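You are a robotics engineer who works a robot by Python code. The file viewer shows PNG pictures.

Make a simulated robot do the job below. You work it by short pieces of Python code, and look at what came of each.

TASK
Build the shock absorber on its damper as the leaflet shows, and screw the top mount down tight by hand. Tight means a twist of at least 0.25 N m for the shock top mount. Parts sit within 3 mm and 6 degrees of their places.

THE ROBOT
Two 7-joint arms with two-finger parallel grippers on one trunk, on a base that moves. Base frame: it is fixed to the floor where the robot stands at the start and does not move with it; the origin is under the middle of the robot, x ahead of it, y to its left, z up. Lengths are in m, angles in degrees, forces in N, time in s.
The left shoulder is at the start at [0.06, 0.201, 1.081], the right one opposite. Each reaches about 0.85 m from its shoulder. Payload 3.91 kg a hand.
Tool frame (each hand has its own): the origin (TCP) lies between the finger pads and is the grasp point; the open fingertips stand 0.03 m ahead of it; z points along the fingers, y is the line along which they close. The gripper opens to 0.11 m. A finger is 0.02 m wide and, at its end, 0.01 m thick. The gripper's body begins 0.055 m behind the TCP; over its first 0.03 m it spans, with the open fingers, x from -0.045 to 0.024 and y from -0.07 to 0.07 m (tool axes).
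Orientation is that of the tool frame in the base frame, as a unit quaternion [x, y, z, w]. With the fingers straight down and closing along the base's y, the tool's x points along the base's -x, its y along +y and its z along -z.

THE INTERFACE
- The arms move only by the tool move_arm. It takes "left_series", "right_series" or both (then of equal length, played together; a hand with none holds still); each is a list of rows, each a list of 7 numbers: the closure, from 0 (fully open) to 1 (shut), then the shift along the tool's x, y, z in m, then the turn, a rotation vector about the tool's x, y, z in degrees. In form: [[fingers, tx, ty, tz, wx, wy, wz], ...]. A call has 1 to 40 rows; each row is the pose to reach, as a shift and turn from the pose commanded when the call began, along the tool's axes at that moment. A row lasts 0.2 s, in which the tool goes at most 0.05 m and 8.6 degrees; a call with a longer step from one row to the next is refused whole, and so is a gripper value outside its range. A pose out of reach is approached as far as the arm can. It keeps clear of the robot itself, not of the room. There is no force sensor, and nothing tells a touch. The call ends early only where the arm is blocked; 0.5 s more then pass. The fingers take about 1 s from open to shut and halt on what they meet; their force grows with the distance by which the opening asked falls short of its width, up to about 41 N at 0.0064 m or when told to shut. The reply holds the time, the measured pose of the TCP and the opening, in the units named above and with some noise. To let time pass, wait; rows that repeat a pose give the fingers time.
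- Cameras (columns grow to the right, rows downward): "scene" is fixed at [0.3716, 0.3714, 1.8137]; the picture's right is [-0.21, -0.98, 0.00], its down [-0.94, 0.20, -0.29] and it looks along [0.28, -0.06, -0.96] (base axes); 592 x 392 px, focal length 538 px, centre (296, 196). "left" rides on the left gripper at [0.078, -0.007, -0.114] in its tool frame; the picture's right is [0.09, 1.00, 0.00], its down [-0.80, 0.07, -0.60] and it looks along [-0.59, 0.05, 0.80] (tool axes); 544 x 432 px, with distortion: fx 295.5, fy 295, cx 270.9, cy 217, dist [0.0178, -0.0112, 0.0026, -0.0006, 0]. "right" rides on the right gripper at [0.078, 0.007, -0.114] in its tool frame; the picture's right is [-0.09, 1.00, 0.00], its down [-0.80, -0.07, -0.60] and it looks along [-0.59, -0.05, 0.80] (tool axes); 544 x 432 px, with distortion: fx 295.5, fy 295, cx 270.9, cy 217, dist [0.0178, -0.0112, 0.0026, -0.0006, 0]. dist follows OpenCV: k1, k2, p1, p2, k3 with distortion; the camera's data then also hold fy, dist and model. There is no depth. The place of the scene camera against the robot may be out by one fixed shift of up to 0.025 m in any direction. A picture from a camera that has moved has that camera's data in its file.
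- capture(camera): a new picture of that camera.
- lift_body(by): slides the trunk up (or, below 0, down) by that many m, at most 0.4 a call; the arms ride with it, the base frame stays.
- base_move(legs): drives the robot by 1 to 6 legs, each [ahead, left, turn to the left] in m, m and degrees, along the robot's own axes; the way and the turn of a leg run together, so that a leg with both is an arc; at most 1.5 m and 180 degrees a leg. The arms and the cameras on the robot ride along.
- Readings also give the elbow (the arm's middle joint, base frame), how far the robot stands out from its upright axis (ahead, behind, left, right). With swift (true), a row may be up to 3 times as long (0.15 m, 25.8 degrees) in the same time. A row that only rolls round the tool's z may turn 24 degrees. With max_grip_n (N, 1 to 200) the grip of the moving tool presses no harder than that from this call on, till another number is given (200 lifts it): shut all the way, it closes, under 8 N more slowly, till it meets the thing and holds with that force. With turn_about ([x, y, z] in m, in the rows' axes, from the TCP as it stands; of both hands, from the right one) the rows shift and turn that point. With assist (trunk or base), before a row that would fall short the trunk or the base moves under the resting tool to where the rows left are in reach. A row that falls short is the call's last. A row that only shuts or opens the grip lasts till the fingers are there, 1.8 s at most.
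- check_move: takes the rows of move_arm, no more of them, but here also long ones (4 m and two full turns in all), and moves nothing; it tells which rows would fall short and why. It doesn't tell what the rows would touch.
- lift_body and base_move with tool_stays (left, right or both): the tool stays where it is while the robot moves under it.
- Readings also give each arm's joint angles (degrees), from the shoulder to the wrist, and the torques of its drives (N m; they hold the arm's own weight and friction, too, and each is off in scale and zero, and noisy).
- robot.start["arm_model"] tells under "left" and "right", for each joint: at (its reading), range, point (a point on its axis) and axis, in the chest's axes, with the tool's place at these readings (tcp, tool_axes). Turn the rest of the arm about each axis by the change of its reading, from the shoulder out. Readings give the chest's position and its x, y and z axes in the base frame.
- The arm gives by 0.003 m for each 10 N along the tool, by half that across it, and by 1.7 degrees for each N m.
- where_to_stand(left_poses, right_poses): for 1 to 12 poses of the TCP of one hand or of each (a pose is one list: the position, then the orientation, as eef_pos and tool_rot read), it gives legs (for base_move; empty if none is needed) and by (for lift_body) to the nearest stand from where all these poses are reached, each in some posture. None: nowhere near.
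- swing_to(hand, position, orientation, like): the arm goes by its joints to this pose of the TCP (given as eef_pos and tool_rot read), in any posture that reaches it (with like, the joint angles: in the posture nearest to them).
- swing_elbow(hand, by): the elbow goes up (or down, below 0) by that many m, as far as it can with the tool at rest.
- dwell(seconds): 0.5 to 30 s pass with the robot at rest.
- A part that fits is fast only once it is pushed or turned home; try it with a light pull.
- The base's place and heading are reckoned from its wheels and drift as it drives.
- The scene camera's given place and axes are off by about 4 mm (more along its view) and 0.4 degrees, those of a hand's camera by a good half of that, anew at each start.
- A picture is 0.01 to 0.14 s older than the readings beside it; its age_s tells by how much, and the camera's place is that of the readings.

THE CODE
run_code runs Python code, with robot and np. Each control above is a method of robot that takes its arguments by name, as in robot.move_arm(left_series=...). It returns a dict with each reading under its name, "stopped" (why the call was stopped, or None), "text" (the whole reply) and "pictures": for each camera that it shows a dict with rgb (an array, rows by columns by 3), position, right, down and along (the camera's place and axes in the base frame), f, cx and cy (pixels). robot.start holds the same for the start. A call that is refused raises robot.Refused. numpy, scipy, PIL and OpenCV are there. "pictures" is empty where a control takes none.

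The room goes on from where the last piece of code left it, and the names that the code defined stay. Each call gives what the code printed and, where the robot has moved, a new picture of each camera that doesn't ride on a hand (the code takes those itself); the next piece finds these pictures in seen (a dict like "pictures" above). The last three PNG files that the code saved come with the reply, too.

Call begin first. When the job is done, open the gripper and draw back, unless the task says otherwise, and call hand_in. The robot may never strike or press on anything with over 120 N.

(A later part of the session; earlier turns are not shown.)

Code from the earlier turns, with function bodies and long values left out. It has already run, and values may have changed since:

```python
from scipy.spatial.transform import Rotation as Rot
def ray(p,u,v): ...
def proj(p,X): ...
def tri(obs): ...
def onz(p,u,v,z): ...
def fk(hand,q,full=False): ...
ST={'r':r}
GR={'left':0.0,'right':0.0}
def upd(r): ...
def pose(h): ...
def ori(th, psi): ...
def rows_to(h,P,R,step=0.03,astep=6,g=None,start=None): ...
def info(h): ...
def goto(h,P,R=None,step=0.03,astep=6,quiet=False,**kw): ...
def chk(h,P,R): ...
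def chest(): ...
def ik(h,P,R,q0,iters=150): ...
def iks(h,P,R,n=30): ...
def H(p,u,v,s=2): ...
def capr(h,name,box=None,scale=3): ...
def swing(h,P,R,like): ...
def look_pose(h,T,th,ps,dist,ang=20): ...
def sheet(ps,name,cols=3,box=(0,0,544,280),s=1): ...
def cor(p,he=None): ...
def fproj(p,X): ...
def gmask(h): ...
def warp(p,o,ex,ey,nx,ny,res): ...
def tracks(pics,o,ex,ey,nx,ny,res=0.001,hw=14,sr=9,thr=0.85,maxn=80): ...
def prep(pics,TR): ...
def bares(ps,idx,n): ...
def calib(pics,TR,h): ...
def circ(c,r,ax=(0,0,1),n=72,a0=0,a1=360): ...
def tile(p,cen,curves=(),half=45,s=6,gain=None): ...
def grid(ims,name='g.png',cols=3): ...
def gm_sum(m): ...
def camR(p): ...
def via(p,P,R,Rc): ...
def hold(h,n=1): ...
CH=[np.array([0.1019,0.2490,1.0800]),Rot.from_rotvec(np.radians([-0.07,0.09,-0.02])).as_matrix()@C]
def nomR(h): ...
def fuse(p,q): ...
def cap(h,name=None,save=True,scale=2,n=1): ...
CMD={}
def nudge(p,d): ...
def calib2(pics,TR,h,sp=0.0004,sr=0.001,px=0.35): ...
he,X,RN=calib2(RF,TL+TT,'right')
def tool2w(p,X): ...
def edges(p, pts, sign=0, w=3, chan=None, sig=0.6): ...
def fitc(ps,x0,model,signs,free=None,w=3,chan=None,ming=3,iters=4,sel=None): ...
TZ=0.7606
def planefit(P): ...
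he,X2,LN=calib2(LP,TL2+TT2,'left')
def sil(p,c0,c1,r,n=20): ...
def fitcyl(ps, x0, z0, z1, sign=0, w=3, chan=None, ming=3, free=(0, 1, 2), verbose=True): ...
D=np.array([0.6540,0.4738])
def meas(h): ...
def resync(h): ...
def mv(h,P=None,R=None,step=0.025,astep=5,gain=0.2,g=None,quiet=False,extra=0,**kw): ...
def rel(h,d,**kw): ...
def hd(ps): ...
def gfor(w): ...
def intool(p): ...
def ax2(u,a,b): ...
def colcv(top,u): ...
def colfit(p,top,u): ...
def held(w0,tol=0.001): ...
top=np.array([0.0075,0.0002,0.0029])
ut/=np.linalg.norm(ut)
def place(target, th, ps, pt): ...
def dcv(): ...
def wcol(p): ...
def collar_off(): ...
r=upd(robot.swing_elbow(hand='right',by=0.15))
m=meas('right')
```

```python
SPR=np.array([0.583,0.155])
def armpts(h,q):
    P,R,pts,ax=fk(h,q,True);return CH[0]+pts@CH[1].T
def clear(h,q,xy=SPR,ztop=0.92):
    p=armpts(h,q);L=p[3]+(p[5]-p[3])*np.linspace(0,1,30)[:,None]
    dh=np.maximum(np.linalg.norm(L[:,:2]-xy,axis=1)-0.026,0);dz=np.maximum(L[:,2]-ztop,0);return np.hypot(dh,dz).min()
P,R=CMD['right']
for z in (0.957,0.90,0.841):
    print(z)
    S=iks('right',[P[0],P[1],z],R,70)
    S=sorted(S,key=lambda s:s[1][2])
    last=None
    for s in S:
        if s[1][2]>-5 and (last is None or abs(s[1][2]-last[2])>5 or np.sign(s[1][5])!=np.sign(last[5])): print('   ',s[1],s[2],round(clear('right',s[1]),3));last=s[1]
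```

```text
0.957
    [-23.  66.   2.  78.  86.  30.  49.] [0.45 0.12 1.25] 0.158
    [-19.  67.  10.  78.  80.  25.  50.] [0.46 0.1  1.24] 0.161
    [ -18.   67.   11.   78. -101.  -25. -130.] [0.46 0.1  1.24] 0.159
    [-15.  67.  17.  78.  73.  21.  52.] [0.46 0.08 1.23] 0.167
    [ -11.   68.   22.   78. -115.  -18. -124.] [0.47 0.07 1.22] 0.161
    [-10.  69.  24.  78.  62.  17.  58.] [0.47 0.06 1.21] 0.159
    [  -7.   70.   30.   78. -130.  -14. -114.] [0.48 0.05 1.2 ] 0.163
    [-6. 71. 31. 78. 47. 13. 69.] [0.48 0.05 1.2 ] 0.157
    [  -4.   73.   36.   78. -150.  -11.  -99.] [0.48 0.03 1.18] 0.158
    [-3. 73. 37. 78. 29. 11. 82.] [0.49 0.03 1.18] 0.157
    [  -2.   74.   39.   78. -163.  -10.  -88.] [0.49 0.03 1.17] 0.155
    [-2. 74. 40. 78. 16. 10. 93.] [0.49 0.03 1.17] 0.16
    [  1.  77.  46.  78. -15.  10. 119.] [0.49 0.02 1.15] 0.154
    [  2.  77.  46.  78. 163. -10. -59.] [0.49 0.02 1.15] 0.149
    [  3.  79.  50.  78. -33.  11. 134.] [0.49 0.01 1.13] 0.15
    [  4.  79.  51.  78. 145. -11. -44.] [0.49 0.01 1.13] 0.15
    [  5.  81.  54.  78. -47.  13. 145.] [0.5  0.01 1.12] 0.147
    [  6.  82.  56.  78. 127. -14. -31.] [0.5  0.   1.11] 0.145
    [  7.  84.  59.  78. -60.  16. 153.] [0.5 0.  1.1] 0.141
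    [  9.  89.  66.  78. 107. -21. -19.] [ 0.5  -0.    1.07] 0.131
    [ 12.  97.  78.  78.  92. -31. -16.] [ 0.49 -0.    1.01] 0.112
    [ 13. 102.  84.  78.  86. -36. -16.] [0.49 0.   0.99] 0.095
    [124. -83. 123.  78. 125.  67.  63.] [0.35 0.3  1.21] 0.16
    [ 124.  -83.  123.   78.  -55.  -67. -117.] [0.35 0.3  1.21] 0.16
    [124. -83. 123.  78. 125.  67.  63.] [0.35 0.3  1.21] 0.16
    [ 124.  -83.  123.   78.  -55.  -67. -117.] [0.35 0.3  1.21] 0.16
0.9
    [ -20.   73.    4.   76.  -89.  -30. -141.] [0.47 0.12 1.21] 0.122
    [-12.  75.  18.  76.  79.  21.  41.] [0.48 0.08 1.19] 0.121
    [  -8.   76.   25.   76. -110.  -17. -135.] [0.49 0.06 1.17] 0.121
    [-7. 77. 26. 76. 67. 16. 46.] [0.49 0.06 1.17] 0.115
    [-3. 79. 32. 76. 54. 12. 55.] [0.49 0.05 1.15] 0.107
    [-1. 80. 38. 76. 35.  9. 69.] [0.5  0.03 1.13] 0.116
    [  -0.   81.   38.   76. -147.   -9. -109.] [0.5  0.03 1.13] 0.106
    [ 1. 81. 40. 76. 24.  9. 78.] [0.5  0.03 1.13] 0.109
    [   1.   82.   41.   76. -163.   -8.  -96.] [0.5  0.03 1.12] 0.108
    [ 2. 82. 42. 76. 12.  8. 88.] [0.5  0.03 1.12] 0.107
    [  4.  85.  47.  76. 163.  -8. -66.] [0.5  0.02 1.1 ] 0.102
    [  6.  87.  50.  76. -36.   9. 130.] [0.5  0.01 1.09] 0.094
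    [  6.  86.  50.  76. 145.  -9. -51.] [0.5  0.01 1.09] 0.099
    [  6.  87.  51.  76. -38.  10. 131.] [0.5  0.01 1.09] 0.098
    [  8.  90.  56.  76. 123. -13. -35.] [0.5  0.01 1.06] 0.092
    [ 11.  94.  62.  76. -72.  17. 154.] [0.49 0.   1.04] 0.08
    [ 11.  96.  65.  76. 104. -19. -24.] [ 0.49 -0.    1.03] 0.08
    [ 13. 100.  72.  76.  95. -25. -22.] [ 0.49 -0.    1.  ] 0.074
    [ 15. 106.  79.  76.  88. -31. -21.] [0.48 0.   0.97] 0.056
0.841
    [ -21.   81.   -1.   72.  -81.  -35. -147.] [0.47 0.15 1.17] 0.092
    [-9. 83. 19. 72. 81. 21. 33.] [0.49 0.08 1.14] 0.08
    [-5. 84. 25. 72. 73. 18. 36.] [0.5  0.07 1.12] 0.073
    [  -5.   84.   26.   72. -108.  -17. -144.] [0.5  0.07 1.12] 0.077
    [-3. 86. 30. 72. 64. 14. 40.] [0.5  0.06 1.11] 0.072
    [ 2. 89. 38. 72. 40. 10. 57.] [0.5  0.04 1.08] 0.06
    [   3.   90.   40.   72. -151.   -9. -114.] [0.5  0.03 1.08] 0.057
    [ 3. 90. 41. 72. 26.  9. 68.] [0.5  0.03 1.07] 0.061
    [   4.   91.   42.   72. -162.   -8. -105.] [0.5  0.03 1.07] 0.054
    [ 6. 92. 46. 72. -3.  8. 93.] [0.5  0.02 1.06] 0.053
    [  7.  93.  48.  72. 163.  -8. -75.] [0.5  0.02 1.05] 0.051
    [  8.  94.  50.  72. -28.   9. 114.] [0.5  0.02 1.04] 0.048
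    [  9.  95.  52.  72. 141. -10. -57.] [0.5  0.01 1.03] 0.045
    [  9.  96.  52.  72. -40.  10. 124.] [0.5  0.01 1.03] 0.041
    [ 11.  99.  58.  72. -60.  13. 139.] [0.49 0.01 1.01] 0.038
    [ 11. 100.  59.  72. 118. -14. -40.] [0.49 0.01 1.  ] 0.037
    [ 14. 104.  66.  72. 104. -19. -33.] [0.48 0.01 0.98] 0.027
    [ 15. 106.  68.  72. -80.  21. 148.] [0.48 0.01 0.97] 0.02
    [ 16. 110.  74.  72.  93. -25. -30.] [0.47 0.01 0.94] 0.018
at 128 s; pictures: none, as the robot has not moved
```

```python
P,R=CMD['right'];PA=P.copy()
mv('right',[P[0],P[1],1.05],step=0.01,gain=0)
mv('right',[P[0],P[1]-0.03,1.12],step=0.012,gain=0)
q0=np.array(ST['r']['right_joint angles']);Pn,Rn=CMD['right']
q1,ok=ik('right',Pn,Rn,[-25,50,0,80,95,35,65]);print(q0,q1,ok)
for t in np.linspace(0,1,6):
    p_,R_=fk('right',q0+(q1-q0)*t);print((CH[0]+CH[1]@p_-Pn).round(3),np.degrees(Rot.from_matrix(CH[1]@R_@Rn.T).magnitude()).round(0))
```

```text
r t 130.1 at [0.6533 0.4653 1.0504] err mm [ 0.3 -1.4  0.4] deg [-0.09 -0.03  0.  ] w 0.0482 q [0, 69, 52, 77, 147, -18, -38] tau [-3.07, -15.28, 8.81, -3.09, 0.31, 0.61, -0.03] 
r t 131.9 at [0.6522 0.4363 1.1195] err mm [-0.8 -0.4 -0.5] deg [-0.03  0.03  0.  ] w 0.0482 q [4, 64, 61, 78, 141, -27, -30] tau [-2.74, -14.68, 8.42, -2.69, 0.33, 0.78, 0.05] 
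[  4.3  63.6  61.3  77.7 141.  -26.7 -29.9] [-32.9527  48.1377  -8.9188  77.275   68.7208  38.4803  79.8842] True
[-0.001 -0.002 -0.002] 0.0
[ 0.034  0.007 -0.023] 12.0
[ 0.051  0.013 -0.019] 18.0
[ 0.047  0.02  -0.006] 18.0
[0.027 0.018 0.001] 12.0
[ 0.001 -0.001 -0.003] 0.0
at 132 s; pictures: scene
```

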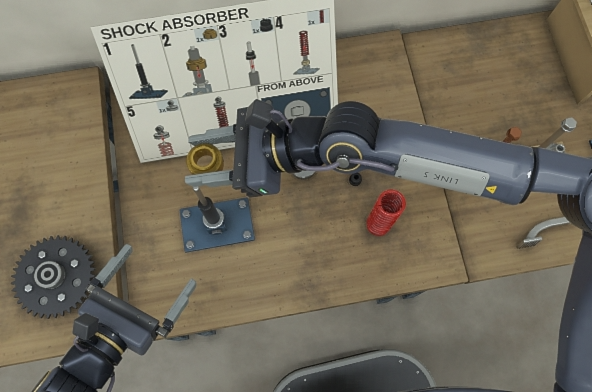

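```python
swing('right',Pn,Rn,q1);CMD['right']=(Pn,Rn)
rel('right',[0,0,0],gain=0.6)
if held(0.0482):
    p=cap('right',save=False);colfit(p,top,ut)
    R=ori(65,76)
    mv('right',[PA[0],PA[1],1.06],R,step=0.01,gain=0.3)
    mv('right',[PA[0],PA[1],1.0],R,step=0.008,gain=0.3)
    mv('right',[PA[0],PA[1],0.948],R,step=0.008,gain=0.3,extra=1)
    print(ST['r']['right_elbow'])
    off=collar_off()
```

```text
like [-33.  48.  -9.  77.  69.  38.  80.] True
Traceback (most recent call last):
  File "code40", line 2, in <module>
    swing('right',Pn,Rn,q1);CMD['right']=(Pn,Rn)
    ~~~~~^^^^^^^^^^^^^^^^^^
  File "code11", line 4, in swing
    r=upd(robot.swing_to(hand=h,position=[float(x) for x in P],orientation=[float(x) for x in Rot.from_matrix(R).as_quat()],like=[float(x) for x in q]));info(h);return r
          ~~~~~~~~~~~~~~^^^^^^^^^^^^^^^^^^^^^^^^^^^^^^^^^^^^^^^^^^^^^^^^^^^^^^^^^^^^^^^^^^^^^^^^^^^^^^^^^^^^^^^^^^^^^^^^^^^^^^^^^^^^^^^^^^^^^^^^^^^^^^^
Refused: it found no way there; nothing moved
at 132 s; pictures: scene
```

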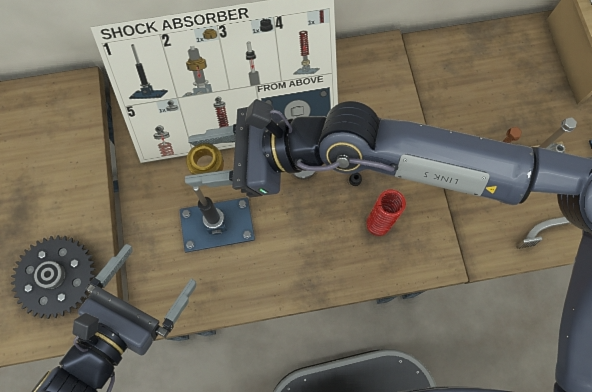

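```python
done=False
for P_,R_,lk in [([0.66,0.38,1.14],ori(65,76),[-22,48,5,85,85,30,60]),([0.66,0.33,1.14],ori(65,76),[-10,42,5,90,90,35,55]),([0.68,0.30,1.10],ori(65,65),[-5,45,10,90,100,30,45])]:
    try:
        swing('right',P_,R_,lk);CMD['right']=(np.array(P_),R_);done=True;break
    except robot.Refused as e: print(e)
if done: rel('right',[0,0,0],gain=0.5)
```

```text
like [-26.  42.  -5.  80.  62.  42.  82.] True
it found no way there; nothing moved
like [-19.  38.  -3.  83.  59.  45.  80.] True
it found no way there; nothing moved
like [-13.  38.   2.  90.  67.  32.  71.] True
it found no way there; nothing moved
at 132 s; pictures: scene
```

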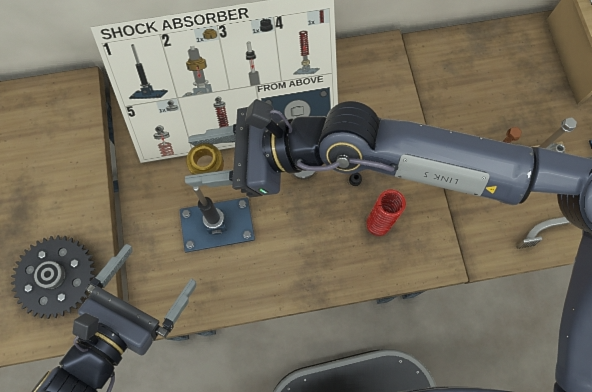

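```python
q0=np.array(ST['r']['right_joint angles'])
def wfk(h,q): p,R=fk(h,q);return CH[0]+CH[1]@p,CH[1]@R
for d6 in (0,15,30,45,60):
    q=q0.copy();q[5]+=d6;p_,R_=wfk('right',q);print(q[5],p_,'z',R_[:,2],'up of collar',R_@ut)
print(wfk('right',q1)[0])
for t in np.linspace(0,1,11):
    q=q0+(q1-q0)*t;p_,R_=wfk('right',q);print(q.round(0),p_.round(3),(R_@ut).round(2))
```

```text
-26.7 [0.6523 0.4352 1.1184] z [ 0.2207  0.879  -0.4228] up of collar [ 0.001  -0.0025  1.    ]
-11.7 [0.6812 0.4414 1.163 ] z [ 0.3618  0.9094 -0.2053] up of collar [-0.1191 -0.2003  0.9725]
3.3000000000000007 [0.7051 0.435  1.2105] z [0.4782 0.8779 0.0262] up of collar [-0.2553 -0.3715  0.8926]
18.3 [0.7223 0.4162 1.2576] z [0.562  0.7866 0.256 ] up of collar [-0.3984 -0.5047  0.7659]
33.3 [0.7316 0.3865 1.3011] z [0.6076 0.6416 0.4683] up of collar [-0.5386 -0.5907  0.6009]
[0.654  0.4354 1.1172]
[  4.  64.  61.  78. 141. -27. -30.] [0.652 0.435 1.118] [ 0. -0.  1.]
[  1.  62.  54.  78. 134. -20. -19.] [0.672 0.44  1.104] [-0.02  0.02  1.  ]
[ -3.  61.  47.  78. 127. -14.  -8.] [0.687 0.444 1.097] [-0.06  0.02  1.  ]
[ -7.  59.  40.  78. 119.  -7.   3.] [0.699 0.447 1.097] [-0.1  -0.    0.99]
[-11.  57.  33.  78. 112.  -1.  14.] [0.704 0.45  1.101] [-0.14 -0.03  0.99]
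[-14.  56.  26.  77. 105.   6.  25.] [0.705 0.454 1.107] [-0.17 -0.07  0.98]
[-18.  54.  19.  77.  98.  12.  36.] [0.7   0.456 1.114] [-0.19 -0.1   0.98]
[-22.  53.  12.  77.  90.  19.  47.] [0.691 0.457 1.118] [-0.17 -0.11  0.98]
[-26.  51.   5.  77.  83.  25.  58.] [0.68  0.455 1.121] [-0.13 -0.11  0.99]
[-29.  50.  -2.  77.  76.  32.  69.] [0.667 0.448 1.12 ] [-0.08 -0.07  0.99]
[-33.  48.  -9.  77.  69.  38.  80.] [0.654 0.435 1.117] [ 0. -0.  1.]
at 132 s; pictures: none, as the robot has not moved
```

```python
def jpath(h,qs_,**kw):
    p0,R0=wfk(h,ST['r'][h+'_joint angles']);rows=[]
    for q in qs_:
        p_,R_=wfk(h,q);rows.append([GR[h],*(R0.T@(p_-p0)),*np.degrees(Rot.from_matrix(R0.T@R_).as_rotvec())])
    r=upd(robot.move_arm(**{h+'_series':[[float(x) for x in w] for w in rows]},**kw));w=np.array(rows[-1]);p0,R0=CMD[h]
    CMD[h]=(p0+R0@w[1:4],R0@Rot.from_rotvec(np.radians(w[4:])).as_matrix());info(h);return r
r=jpath('right',[q0+np.array([0,0,0,0,0,50,0])*t for t in np.linspace(0,1,17)[1:]])
```

```text
right t 135.6 pos [0.7277 0.4102 1.2746] z [0.5807 0.7436 0.3313] x [-0.2205 -0.2481  0.9433] w 0.0482 
   q [4.1, 63.7, 61.3, 77.3, 140.1, 23.1, -29.1] tau [-2.57, -15.3, 8.57, -2.6, -0.45, 0.82, 0.07] elbow [0.465, -0.0243, 1.2148] stopped None
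at 136 s; pictures: scene
```

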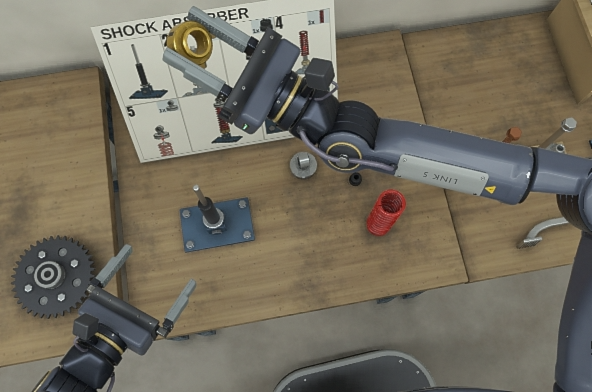

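```python
r=upd(robot.swing_elbow(hand='right',by=0.125));info('right')
mv('right',[0.67,0.44,1.18],ori(85,72),step=0.012,astep=3,gain=0.4)
print(ST['r']['right_elbow'])
```

```text
right t 137.3 pos [0.727  0.41   1.2746] z [0.5779 0.7453 0.3324] x [-0.2213 -0.249   0.9429] w 0.0482 
   q [-25.7, 47.7, 3.3, 77.4, 140.8, 44.9, 15.4] tau [-2.13, -14.58, 4.0, -6.09, 0.31, 0.71, 0.0] elbow [0.386, 0.0717, 1.3329] stopped None
r t 140.0 at [0.67   0.4392 1.1789] err mm [-0.  -0.8 -1.1] deg [-0.17  0.03  0.21] w 0.0482 q [-26, 47, 1, 80, 95, 39, 54] tau [-2.25, -14.37, 3.27, -6.42, 0.82, 0.43, 0.04] 
[0.3824, 0.0703, 1.3347]
at 140 s; pictures: scene
```

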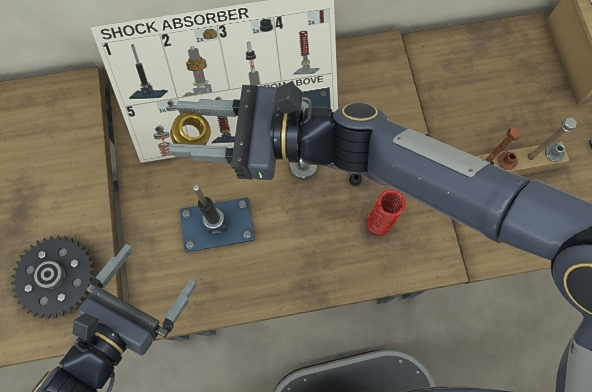

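```python
R=ori(65,76)
mv('right',[PA[0],PA[1],1.09],R,step=0.012,astep=3,gain=0.4)
p=cap('right',save=False);colfit(p,top,ut)
if held(0.0482):
    mv('right',[PA[0],PA[1],1.04],R,step=0.01,gain=0.3)
    mv('right',[PA[0],PA[1],1.0],R,step=0.008,gain=0.3)
    mv('right',[PA[0],PA[1],0.948],R,step=0.008,gain=0.3,extra=1)
    print(ST['r']['right_elbow'])
    off=collar_off()
```

```text
r t 141.9 at [0.6525 0.4651 1.0909] err mm [-0.5 -1.7  0.9] deg [ 0.13 -0.3  -0.24] w 0.0482 q [-34, 53, -8, 76, 74, 36, 76] tau [-1.89, -14.49, 2.82, -6.47, 0.96, 0.14, -0.02] 
fit [0.00857, 0.00021, 0.00143, 0.0133] n 48 med 0.112
r t 143.6 at [0.6531 0.4666 1.0409] err mm [ 0.1 -0.1  0.9] deg [ 0.09 -0.07 -0.2 ] w 0.0482 q [-30, 57, -4, 78, 79, 33, 65] tau [-2.74, -15.37, 2.92, -6.31, 0.75, 0.28, 0.01] 
r t 145.2 at [0.6544 0.4665 0.9994] err mm [ 1.4 -0.2 -0.6] deg [ 0.03 -0.02  0.31] w 0.0482 q [-28, 61, -3, 78, 84, 33, 58] tau [-2.44, -16.41, 3.11, -5.64, 0.55, 0.44, 0.07] 
r t 146.9 at [0.6536 0.4679 0.9475] err mm [ 0.6  1.2 -0.5] deg [ 0.   -0.03  0.37] w 0.0482 q [-24, 67, 0, 77, 89, 32, 47] tau [-2.67, -16.47, 3.92, -5.18, 0.63, 0.55, 0.01] 
[0.4435, 0.1258, 1.2461]
cyl [0.65506, 0.4725, 0.00492, 0.0, 0.0] 109 0.101
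fit [0.65536, 0.4743, 0.95252, 0.01364] n 69 med 0.297
collar-rod mm [0.3 1.8] model [ 1.19 -0.28] tilt [-0.06 -0.14]
at 147 s; pictures: scene, g.png
```

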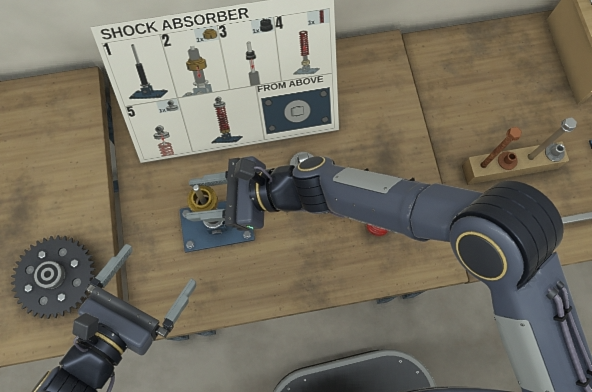

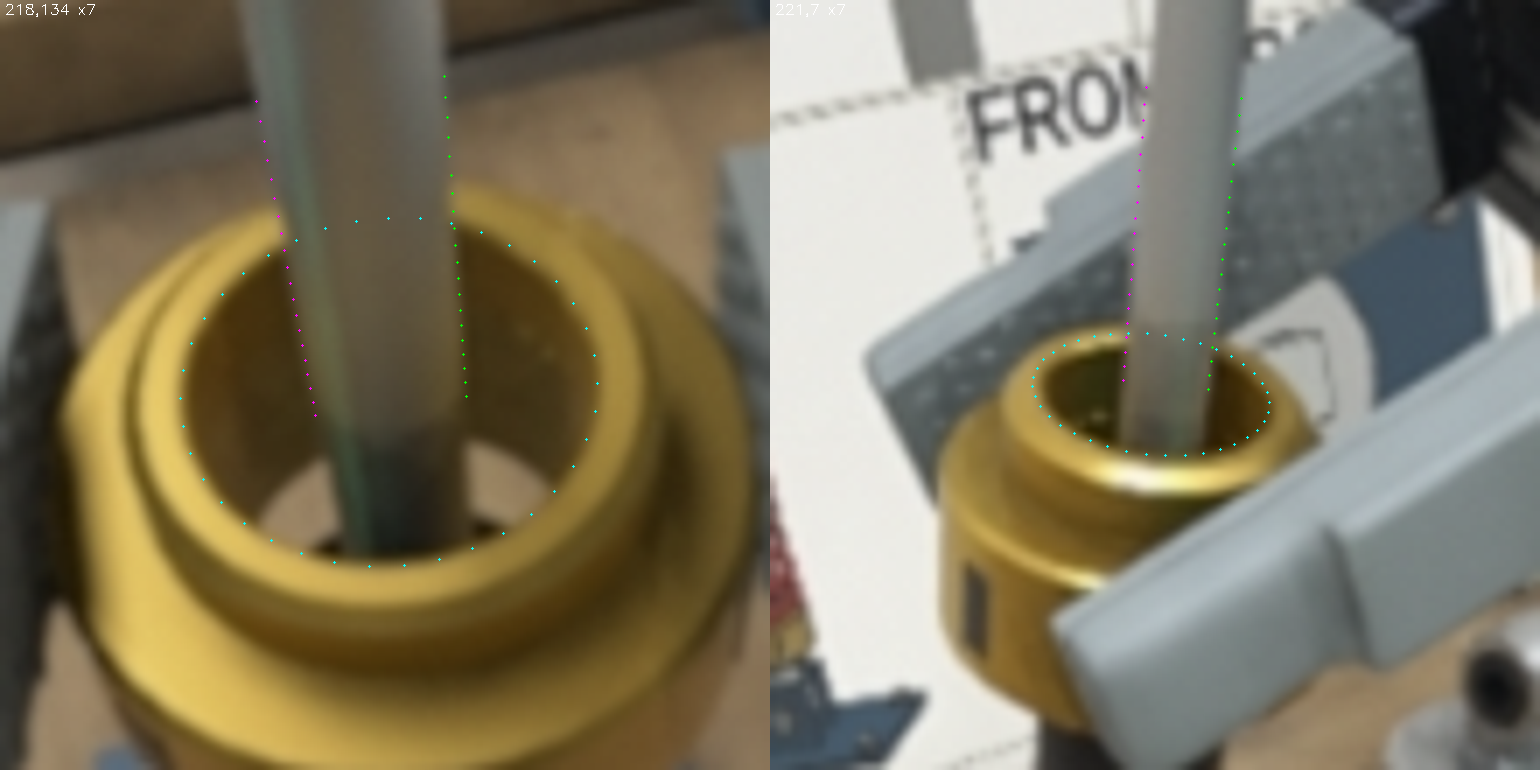

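```python
import io,contextlib
def quietly(f,*a,**k):
    with contextlib.redirect_stdout(io.StringIO()): return f(*a,**k)
def lat(p,xy):
    v=np.array(xy)-cor(p)['position'][:2];v/=np.linalg.norm(v);return np.array([-v[1],v[0]])
def rodlat(p,z0,z1,r=0.005,sign=0,xy=None):
    xy=D if xy is None else xy
    l=lat(p,xy);free=(0,2) if abs(l[0])>abs(l[1]) else (1,2)
    return fitcyl([p],[*xy,r],z0,z1,free=free,ming=2,sign=sign,verbose=False,w=4)
def ring_off(pt,u,r,zr=(0.004,0.02),rr=0.005,show=True,half=55,s=7,chan=None,sign=1):
    pc=cap('right',save=False,n=2);pl=cap('left',save=False,n=2)
    P,R=pc['tcp'];T=P+R@pt;A=[];b=[];ims=[]
    for p in(pc,pl):
        xr=rodlat(p,T[2]+zr[0],T[2]+zr[1],rr)
        xc=quietly(fitc,[p],[*T,r],lambda x:[circ(x[:3],x[3],R@u,n=48)],[sign],w=4,free=[0,1,3],chan=chan)
        l=lat(p,D);A.append(l);b.append(l@(xc[:2]-xr[:2]))
        ims.append(tile(p,T,sil(cor(p),[*xr[:2],T[2]],[*xr[:2],T[2]+0.03],xr[2])+[circ(xc[:3],xc[3],n=40)],half=half,s=s))
    off=np.linalg.solve(A,b);print('lateral mm',np.round(np.array(b)*1000,2),'offset',(off*1000).round(2),'z',T[2].round(4))
    if show:grid(ims,cols=2)
    return off
off=ring_off(top,ut,0.0133)
rel('right',[-off[0],-off[1],-0.003],gain=0,extra=2)
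off=ring_off(top,ut,0.0133)
```

```text
lateral mm [-0.02  0.66] offset [0.14 0.76] z 0.9531
r t 147.6 at [0.6528 0.4668 0.9459] err mm [-0.2  0.5  1. ] deg [-0.02 -0.07  0.23] w 0.0482 q [-24, 67, 0, 77, 89, 32, 47] tau [-3.08, -16.44, 3.94, -4.92, 0.49, 0.53, 0.06] 
lateral mm [0.11 0.02] offset [-0.1   0.12] z 0.9515
at 148 s; pictures: scene, g.png
```

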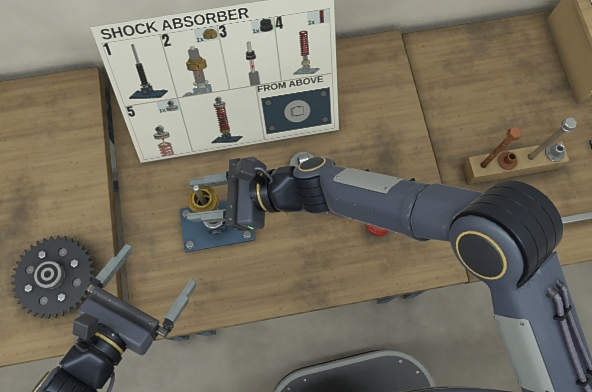

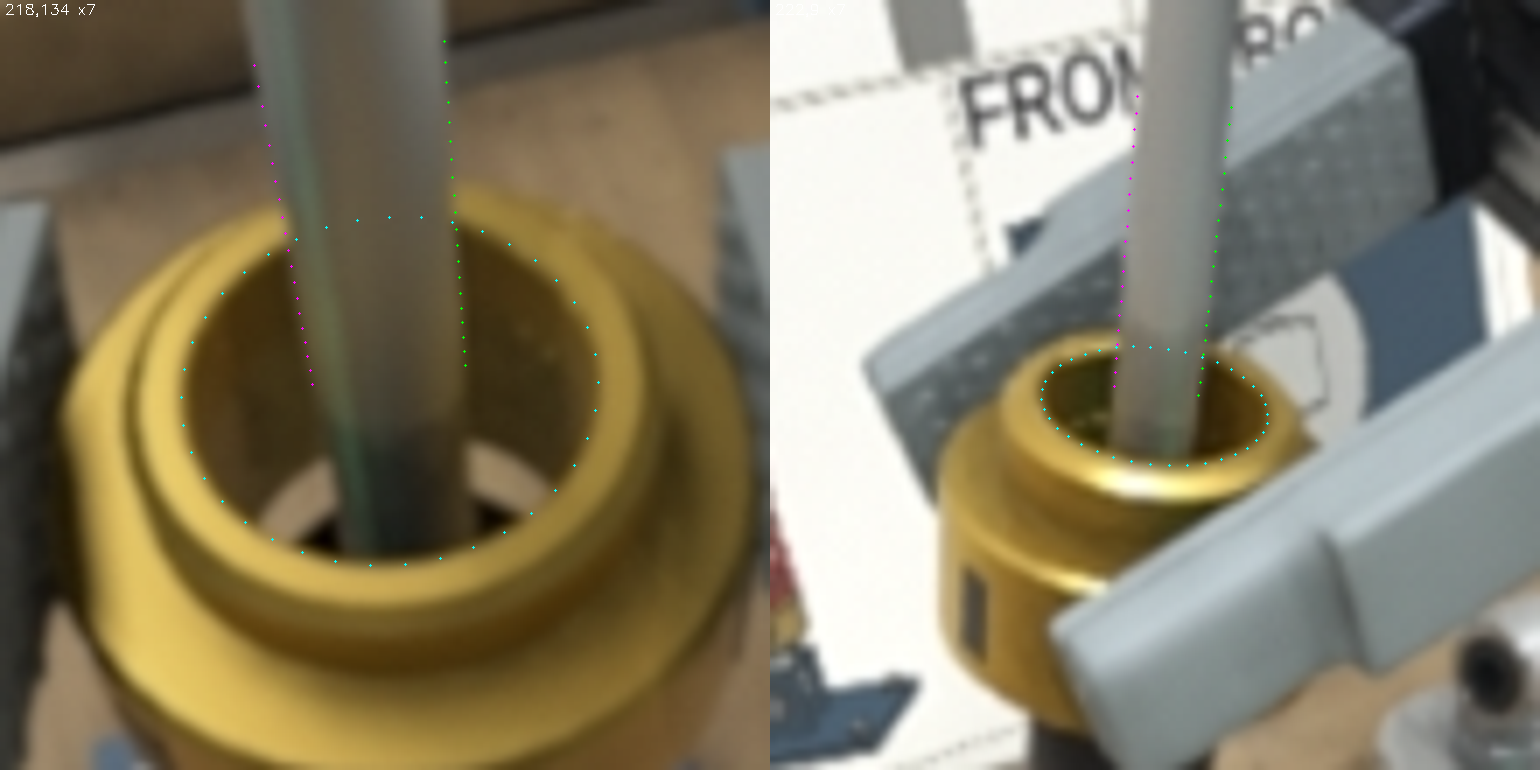

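```python
def taus(h,n=3):
    T=[ST['r'][h+'_joint torques']]+[upd(robot.dwell(seconds=0.5))[h+'_joint torques'] for i in range(n-1)];return np.mean(T,0)
def force(h,dt):
    # force on the tool from the change in drive torques (drive holds against it)
    p,R,pts,axs=fk(h,ST['r'][h+'_joint angles'],True);J=np.cross(axs,p-pts);sg=np.array([.25,.45,.3,.25,.08,.08,.05])
    return -CH[1]@np.linalg.lstsq(J/sg[:,None],dt/sg,rcond=None)[0]
def seatpx(p,pt,u,r,**k):
    t=intool(p);x=quietly(fitc,[t],[*pt,r],lambda x:[circ(x[:3],x[3],u,n=48)],[1],free=[0,1,3],w=4,**k);return fproj(cor(t),x[:3])[0]
t0=taus('right');s0=seatpx(cap('right',save=False),top,ut,0.0133)
for dz in (0.003,0.003,0.003,0.004,0.006,0.008):
    r=rel('right',[0,0,-dz],gain=0,step=0.002,quiet=True,extra=1);p=cap('right',save=False)
    F=force('right',taus('right',2)-t0);s=seatpx(p,top,ut,0.0133)-s0
    print(p['tcp'][0],'F',F.round(1),'seat',s.round(2),r['right_gripper_width'])
    if np.linalg.norm(F)>6 or np.linalg.norm(s)>2 or r['stopped']:break
pl=cap('left',save=False)
grid([tile(q,p['tcp'][0],half=(70,70),s=5) for q in(p,pl)],cols=2)
```

```text
[0.6534 0.466  0.9425] F [-0.1  0.4 -0.2] seat [-0.11  0.  ] 0.0482
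[0.6527 0.4669 0.9387] F [-0.1  0.3 -0.2] seat [-0.07 -0.08] 0.0482
[0.6535 0.4669 0.9366] F [-1.8  0.3 -0.9] seat [-0.17 -0.14] 0.0482
[0.6532 0.467  0.9332] F [-0.2 -0.1 -0.1] seat [-0.18 -0.17] 0.0482
[0.6531 0.4664 0.9268] F [ 0.2  1.3 -0. ] seat [-0.18 -0.06] 0.0482
[0.6535 0.467  0.9189] F [ 0.7  1.  -0.3] seat [-0.17  0.27] 0.0482
at 157 s; pictures: scene, g.png
```

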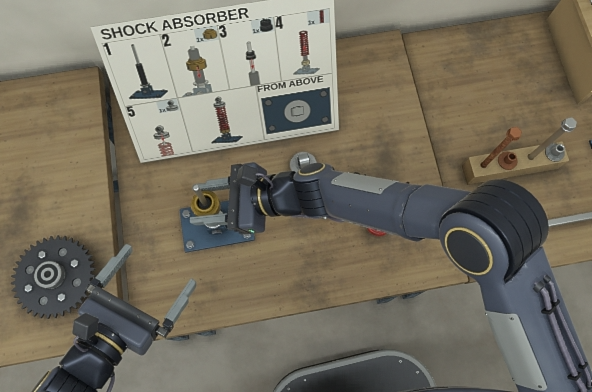

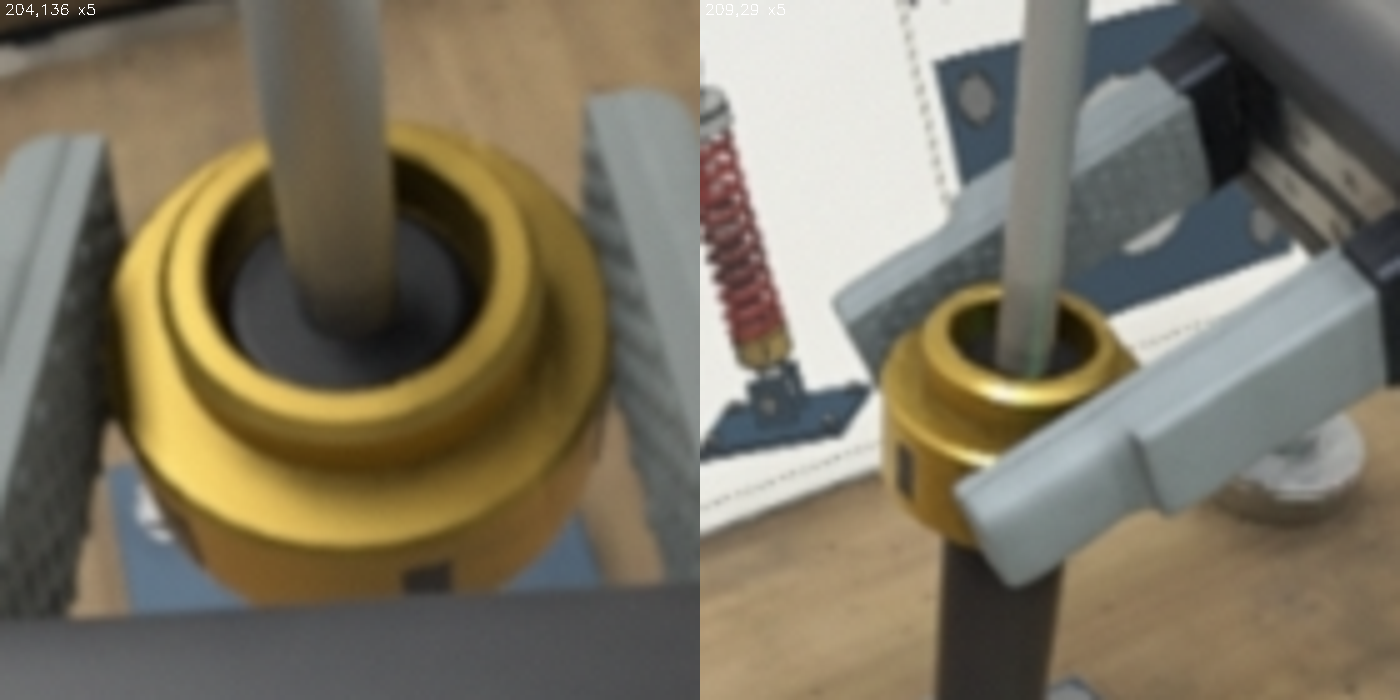

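```python
t0=taus('right');steps=[0.01]*7+[0.003,0.002,0.0015,0.0015,0.0015,0.001]
for dz in steps:
    r=rel('right',[0,0,-dz],gain=0,step=0.003,quiet=True,extra=1);p=cap('right',save=False)
    t=taus('right',3);F=force('right',t-t0);s=seatpx(p,top,ut,0.0133)-s0
    print(p['tcp'][0],CMD['right'][0][2].round(4),'F',F.round(1),r['right_gripper_width'],r['right_elbow'],round(clear('right',r['right_joint angles']),3))
    if np.linalg.norm(F)>7 or F[2]>2.5 or r['stopped']:break
    if dz>0.005 and np.linalg.norm(F)<2: t0=0.5*(t0+t)
pl=cap('left',save=False)
grid([tile(q,p['tcp'][0],half=(70,70),s=5) for q in(p,pl)],cols=2)
```

```text
[0.6532 0.4673 0.9089] 0.9079 F [ 0.1  0.4 -0.4] 0.0482 [0.4571, 0.1316, 1.2218] 0.13
[0.6534 0.4662 0.8994] 0.8979 F [ 0.7  0.5 -0.3] 0.0482 [0.4572, 0.1326, 1.2138] 0.125
[0.6531 0.4665 0.8893] 0.8879 F [-1.2  0.3  0.5] 0.0481 [0.4614, 0.1347, 1.2049] 0.118
[0.6529 0.4661 0.8786] 0.8779 F [ 1.   0.  -0.4] 0.0481 [0.4651, 0.1312, 1.1976] 0.113
[0.6528 0.4665 0.8682] 0.8679 F [ 1.1  0.5 -0.4] 0.0481 [0.4702, 0.1334, 1.1952] 0.107
[0.6536 0.4661 0.8588] 0.8579 F [-0.2 -0.  -0.1] 0.0481 [0.4727, 0.1321, 1.1829] 0.102
[0.6531 0.4666 0.8497] 0.8479 F [1.6 2.  0.6] 0.0481 [0.4736, 0.1329, 1.1754] 0.096
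[0.6532 0.4665 0.8451] 0.8449 F [ 1.7  1.1 -0.4] 0.0481 [0.4757, 0.1323, 1.1712] 0.094
[0.653  0.4661 0.8428] 0.8429 F [ 0.1  0.7 -0.5] 0.0481 [0.4753, 0.1344, 1.1702] 0.093
[0.6532 0.467  0.8421] 0.8414 F [0.7 1.4 0.3] 0.0481 [0.4777, 0.1341, 1.1708] 0.093
[0.6535 0.4668 0.842 ] 0.8399 F [2.  1.3 2.4] 0.0481 [0.4742, 0.136, 1.169] 0.092
[0.6534 0.4667 0.842 ] 0.8384 F [2.  1.1 5.4] 0.0481 [0.4743, 0.1327, 1.1696] 0.092
at 181 s; pictures: scene, g.png
```

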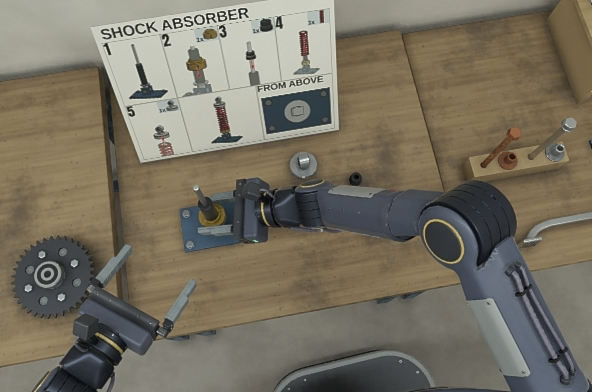

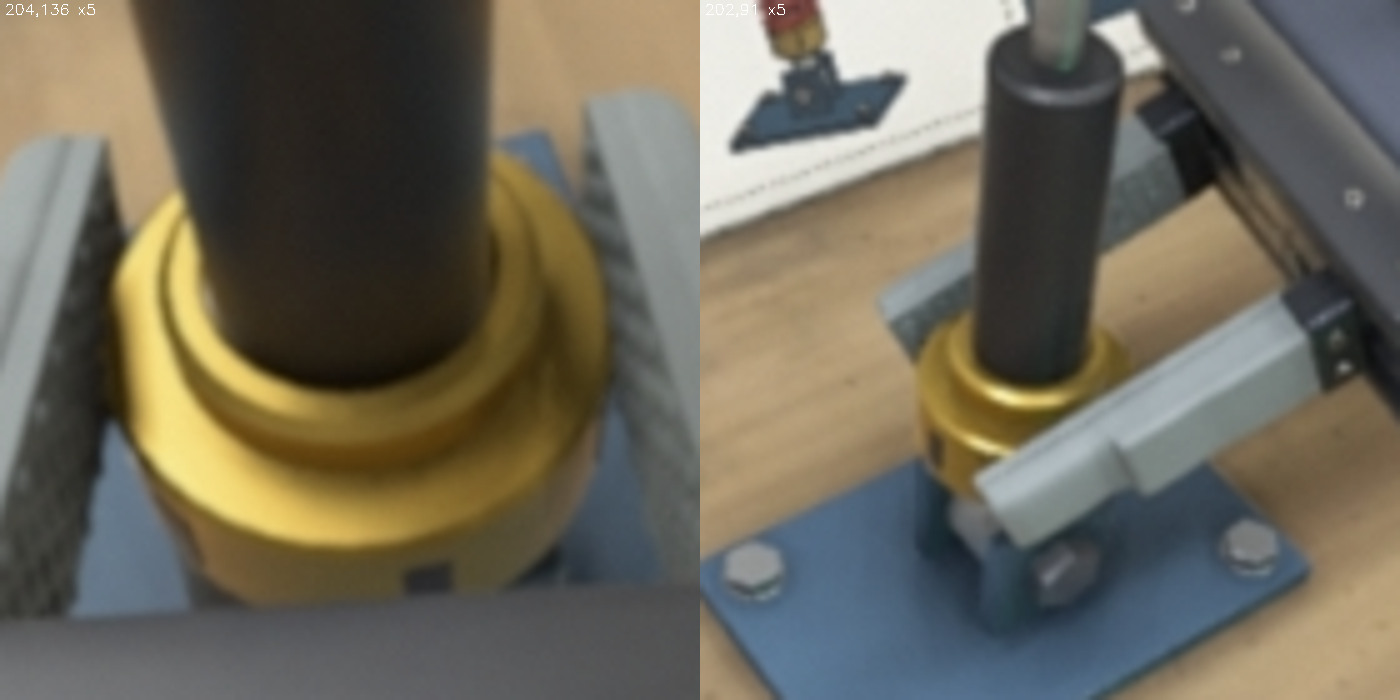

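```python
rel('right',[0,0,0.0025],gain=0,step=0.002)
mv('right',g=gfor(0.08),gain=0,extra=3)
rel('right',-0.05*hd(76)+[0,0,0.03],gain=0.2,step=0.012)
pr=cap('right','e1',save=False)
mv('right',[0.62,0.33,1.02],ori(65,76),g=0.0)
pr2=cap('right','e2',save=False);pl=cap('left','e2l',save=False)
x=fitc([pr,pl],[*D,0.8475,0.0172],lambda x:[circ(x[:3],x[3],n=48)],[0],w=2)
cv=colcv(np.r_[D,0.8473],np.array([0,0,1.]))
grid([tile(q,[*D,0.835],cv[:3],half=(60,60),s=5) for q in(pr,pr2,pl)],cols=3)
for s in iks('left',[0.687,0.195,0.79],ori(36,-110),24)[:5]: print(s)
```

```text
r t 181.2 at [0.6537 0.4666 0.8419] err mm [0.6 0.3 1.1] deg [ 0.11 -0.09  0.19] w 0.0481 q [-19, 81, 2, 71, 96, 33, 33] tau [-2.27, -16.31, 2.37, -2.99, 0.23, 0.11, 0.06] 
r t 182.8 at [0.6529 0.4662 0.8413] err mm [-0.1 -0.1  0.4] deg [ 0.01  0.01 -0.11] w 0.0802 q [-19, 81, 2, 72, 97, 33, 32] tau [-2.82, -16.76, 4.08, -3.66, 0.34, 0.61, 0.06] 
r t 184.3 at [0.6411 0.4185 0.8723] err mm [0.1 0.7 1.4] deg [ 0.02 -0.02 -0.14] w 0.0802 q [-17, 72, 1, 83, 98, 36, 29] tau [-2.91, -15.12, 3.74, -3.58, 0.25, 0.64, 0.07] 
r t 186.2 at [0.6188 0.3298 1.0212] err mm [-1.2 -0.2  1.2] deg [-0.01  0.1  -0.09] w 0.1103 q [-17, 44, -5, 98, 82, 40, 48] tau [-1.97, -12.32, 3.14, -4.59, 0.51, 0.52, 0.05] 
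fit [0.65482, 0.47328, 0.84834, 0.01687] n 42 med 0.194
(33.24086383559012, array([-7., 85.,  7., 45., 10., 61., 74.]), array([0.49, 0.43, 1.12]))
(33.23035257556009, array([-12.,  85.,  -7.,  45.,  26.,  62.,  68.]), array([0.49, 0.4 , 1.13]))
(32.53155776494866, array([-4., 85., 16., 45., -1., 60., 79.]), array([0.49, 0.44, 1.11]))
(32.471951818363095, array([-3., 86., 16., 45., -2., 60., 79.]), array([0.49, 0.44, 1.11]))
(31.811701558276482, array([-1., 86., 22., 45., -8., 60., 81.]), array([0.5 , 0.45, 1.1 ]))
at 186 s; pictures: scene, g.png
```

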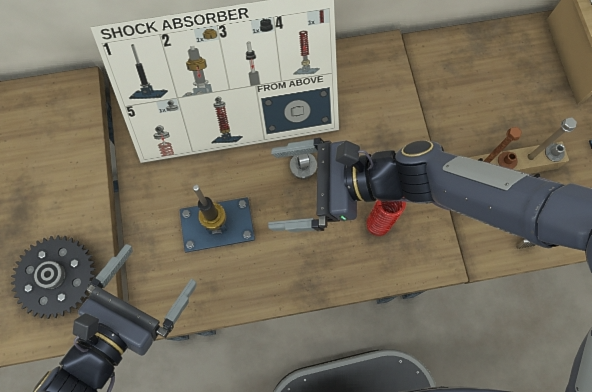

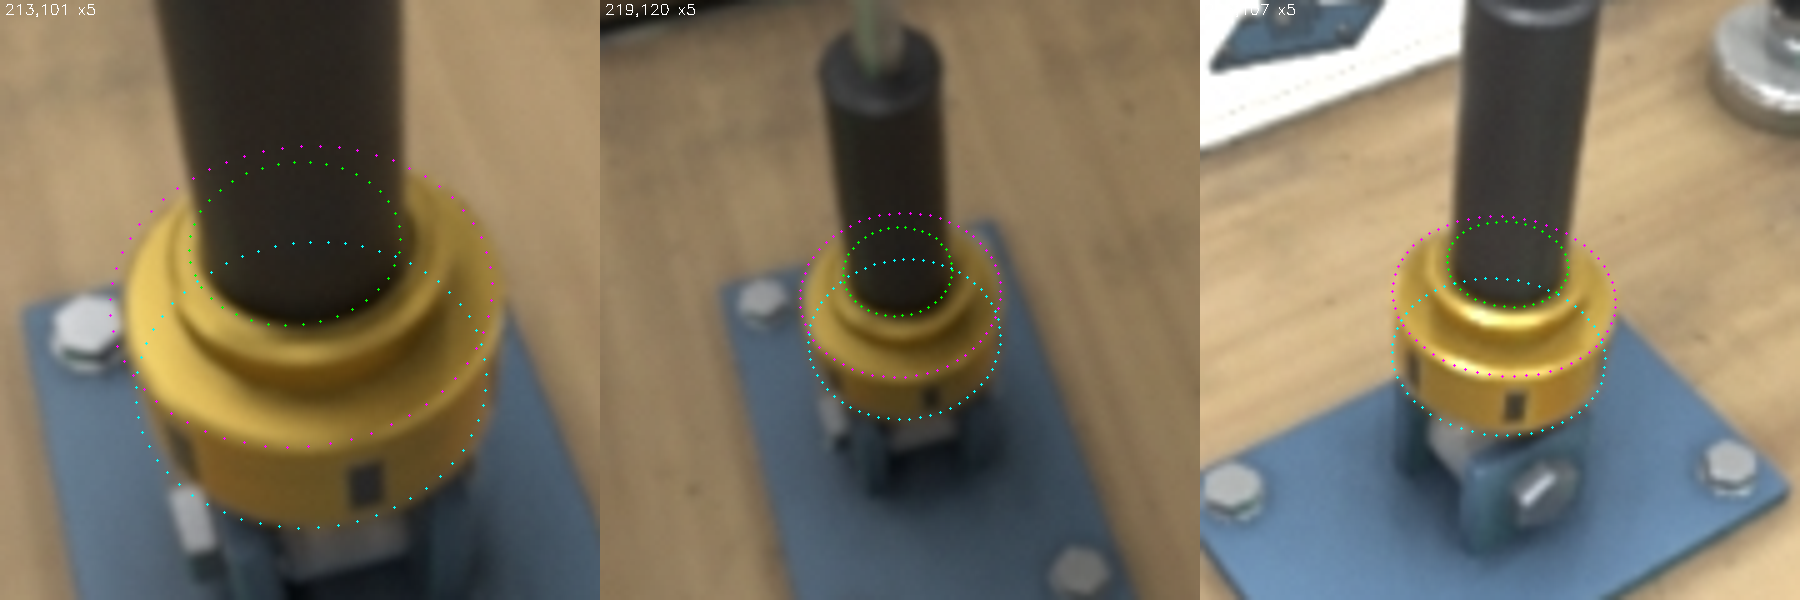

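```python
mv('right',[0.58,0.15,1.12],ori(70,70))
mv('right',[0.52,-0.03,1.14],ori(70,50))
mv('left',[0.53,0.56,1.13],ori(55,-45))
mv('left',[0.64,0.33,1.14],ori(40,-90))
print(chk('left',[0.70,0.23,1.0],ori(36,-110)))
mv('left',[0.70,0.23,1.0],ori(36,-110),extra=1)
b1=cap('left','b1');print(ST['r']['left_elbow'])
```

```text
r t 188.5 at [0.5814 0.1499 1.1203] err mm [ 1.4 -0.1  0.3] deg [-0.27  0.3  -0.11] w 0.1103 q [-4, 18, -13, 109, 68, 58, 57] tau [-1.17, -8.63, 3.04, -5.22, 1.03, 0.39, -0.01] 
r t 191.2 at [ 0.5208 -0.0297  1.1378] err mm [ 0.8  0.3 -2.2] deg [-0.04 -0.07  0.05] w 0.1103 q [11, 2, -26, 115, 63, 67, 57] tau [-0.05, -5.71, 2.67, -4.48, 1.18, 0.36, -0.03] 
l t 193.7 at [0.53   0.5598 1.1282] err mm [-0.  -0.2 -1.8] deg [ 0.13 -0.2   0.05] w 0.1097 q [43, 0, 12, 109, 45, 57, 75] tau [-2.39, -9.27, 2.36, -4.1, 0.85, 0.24, 0.04] 
l t 196.5 at [0.6365 0.3296 1.139 ] err mm [-3.5 -0.4 -1. ] deg [ 0.18 -0.05  0.01] w 0.1097 q [6, 34, 24, 72, 7, 72, 101] tau [-5.07, -15.41, 4.6, -4.12, 0.81, -0.17, 0.05] 
every row is in reach
l t 199.4 at [0.6988 0.2287 1.0005] err mm [-1.2 -1.3  0.5] deg [ 0.23  0.15 -0.19] w 0.1097 q [-6, 65, 21, 46, -2, 78, 88] tau [-7.14, -19.31, 4.15, -3.9, 0.68, 0.16, 0.07] 
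[0.461, 0.4734, 1.2284]
at 199 s; pictures: scene, b1.png
```

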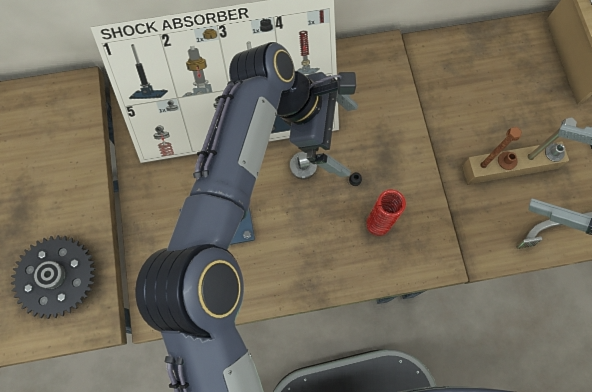

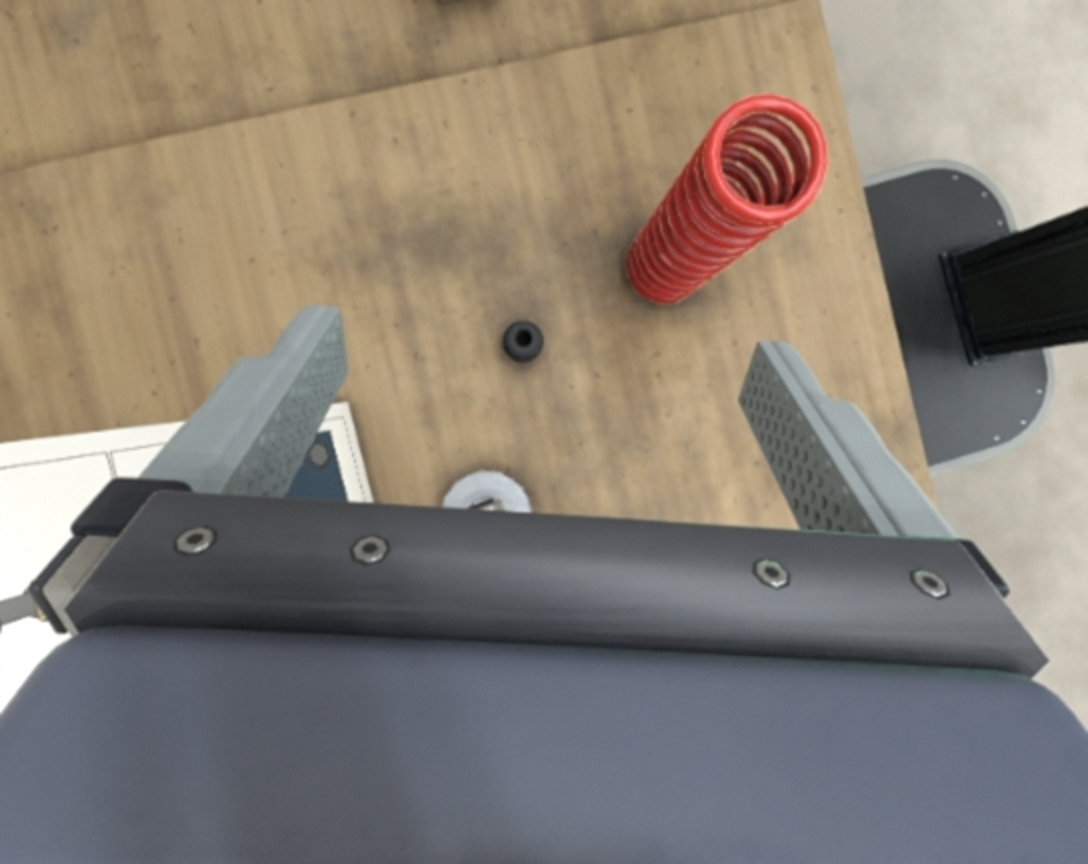

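```python
mv('left',[0.695,0.215,0.92],ori(36,-110),g=gfor(0.06),step=0.015,extra=1);b2=cap('left','b2',save=False,n=2)
mv('left',[0.689,0.20,0.85],ori(36,-110),step=0.012,extra=1);b3=cap('left','b3',save=False,n=3)
print(ST['r']['left_elbow'],clear('left',ST['r']['left_joint angles'],D,1.007))
B=np.array([0.6845,0.1855])
x=fitc([b1,b2,b3],[*B,0.769,0.011],lambda x:[circ(x[:3],x[3],n=48)],[1],free=[0,1,3],w=4);B=x[:2]
cv=[circ([*B,TZ],x[3],n=30),circ([*B,0.783],0.009,n=30),circ([*B,0.783],0.0052,n=20)]
grid([tile(q,[*B,0.772],cv,half=25,s=10,gain=0.5) for q in(b2,b3,LN[4],LN[6],LN[3],RN[4])],cols=3)
```

```text
l t 201.3 at [0.6941 0.2139 0.9196] err mm [-0.9 -1.1 -0.4] deg [-0.15 -0.15 -0.24] w 0.06 q [-4, 72, 21, 50, -4, 69, 85] tau [-7.05, -20.42, 4.2, -3.13, 0.66, 0.13, 0.05] 
l t 203.0 at [0.6866 0.1986 0.8498] err mm [-2.4 -1.4 -0.2] deg [-0.18 -0.16 -0.22] w 0.06 q [-3, 78, 20, 50, -4, 63, 83] tau [-7.13, -20.61, 4.32, -2.55, 0.63, 0.04, 0.09] 
[0.4883, 0.4595, 1.1543] 0.09948800563215981
fit [0.68655, 0.18251, 0.769, 0.0104] n 84 med 0.394
at 203 s; pictures: scene, g.png
```

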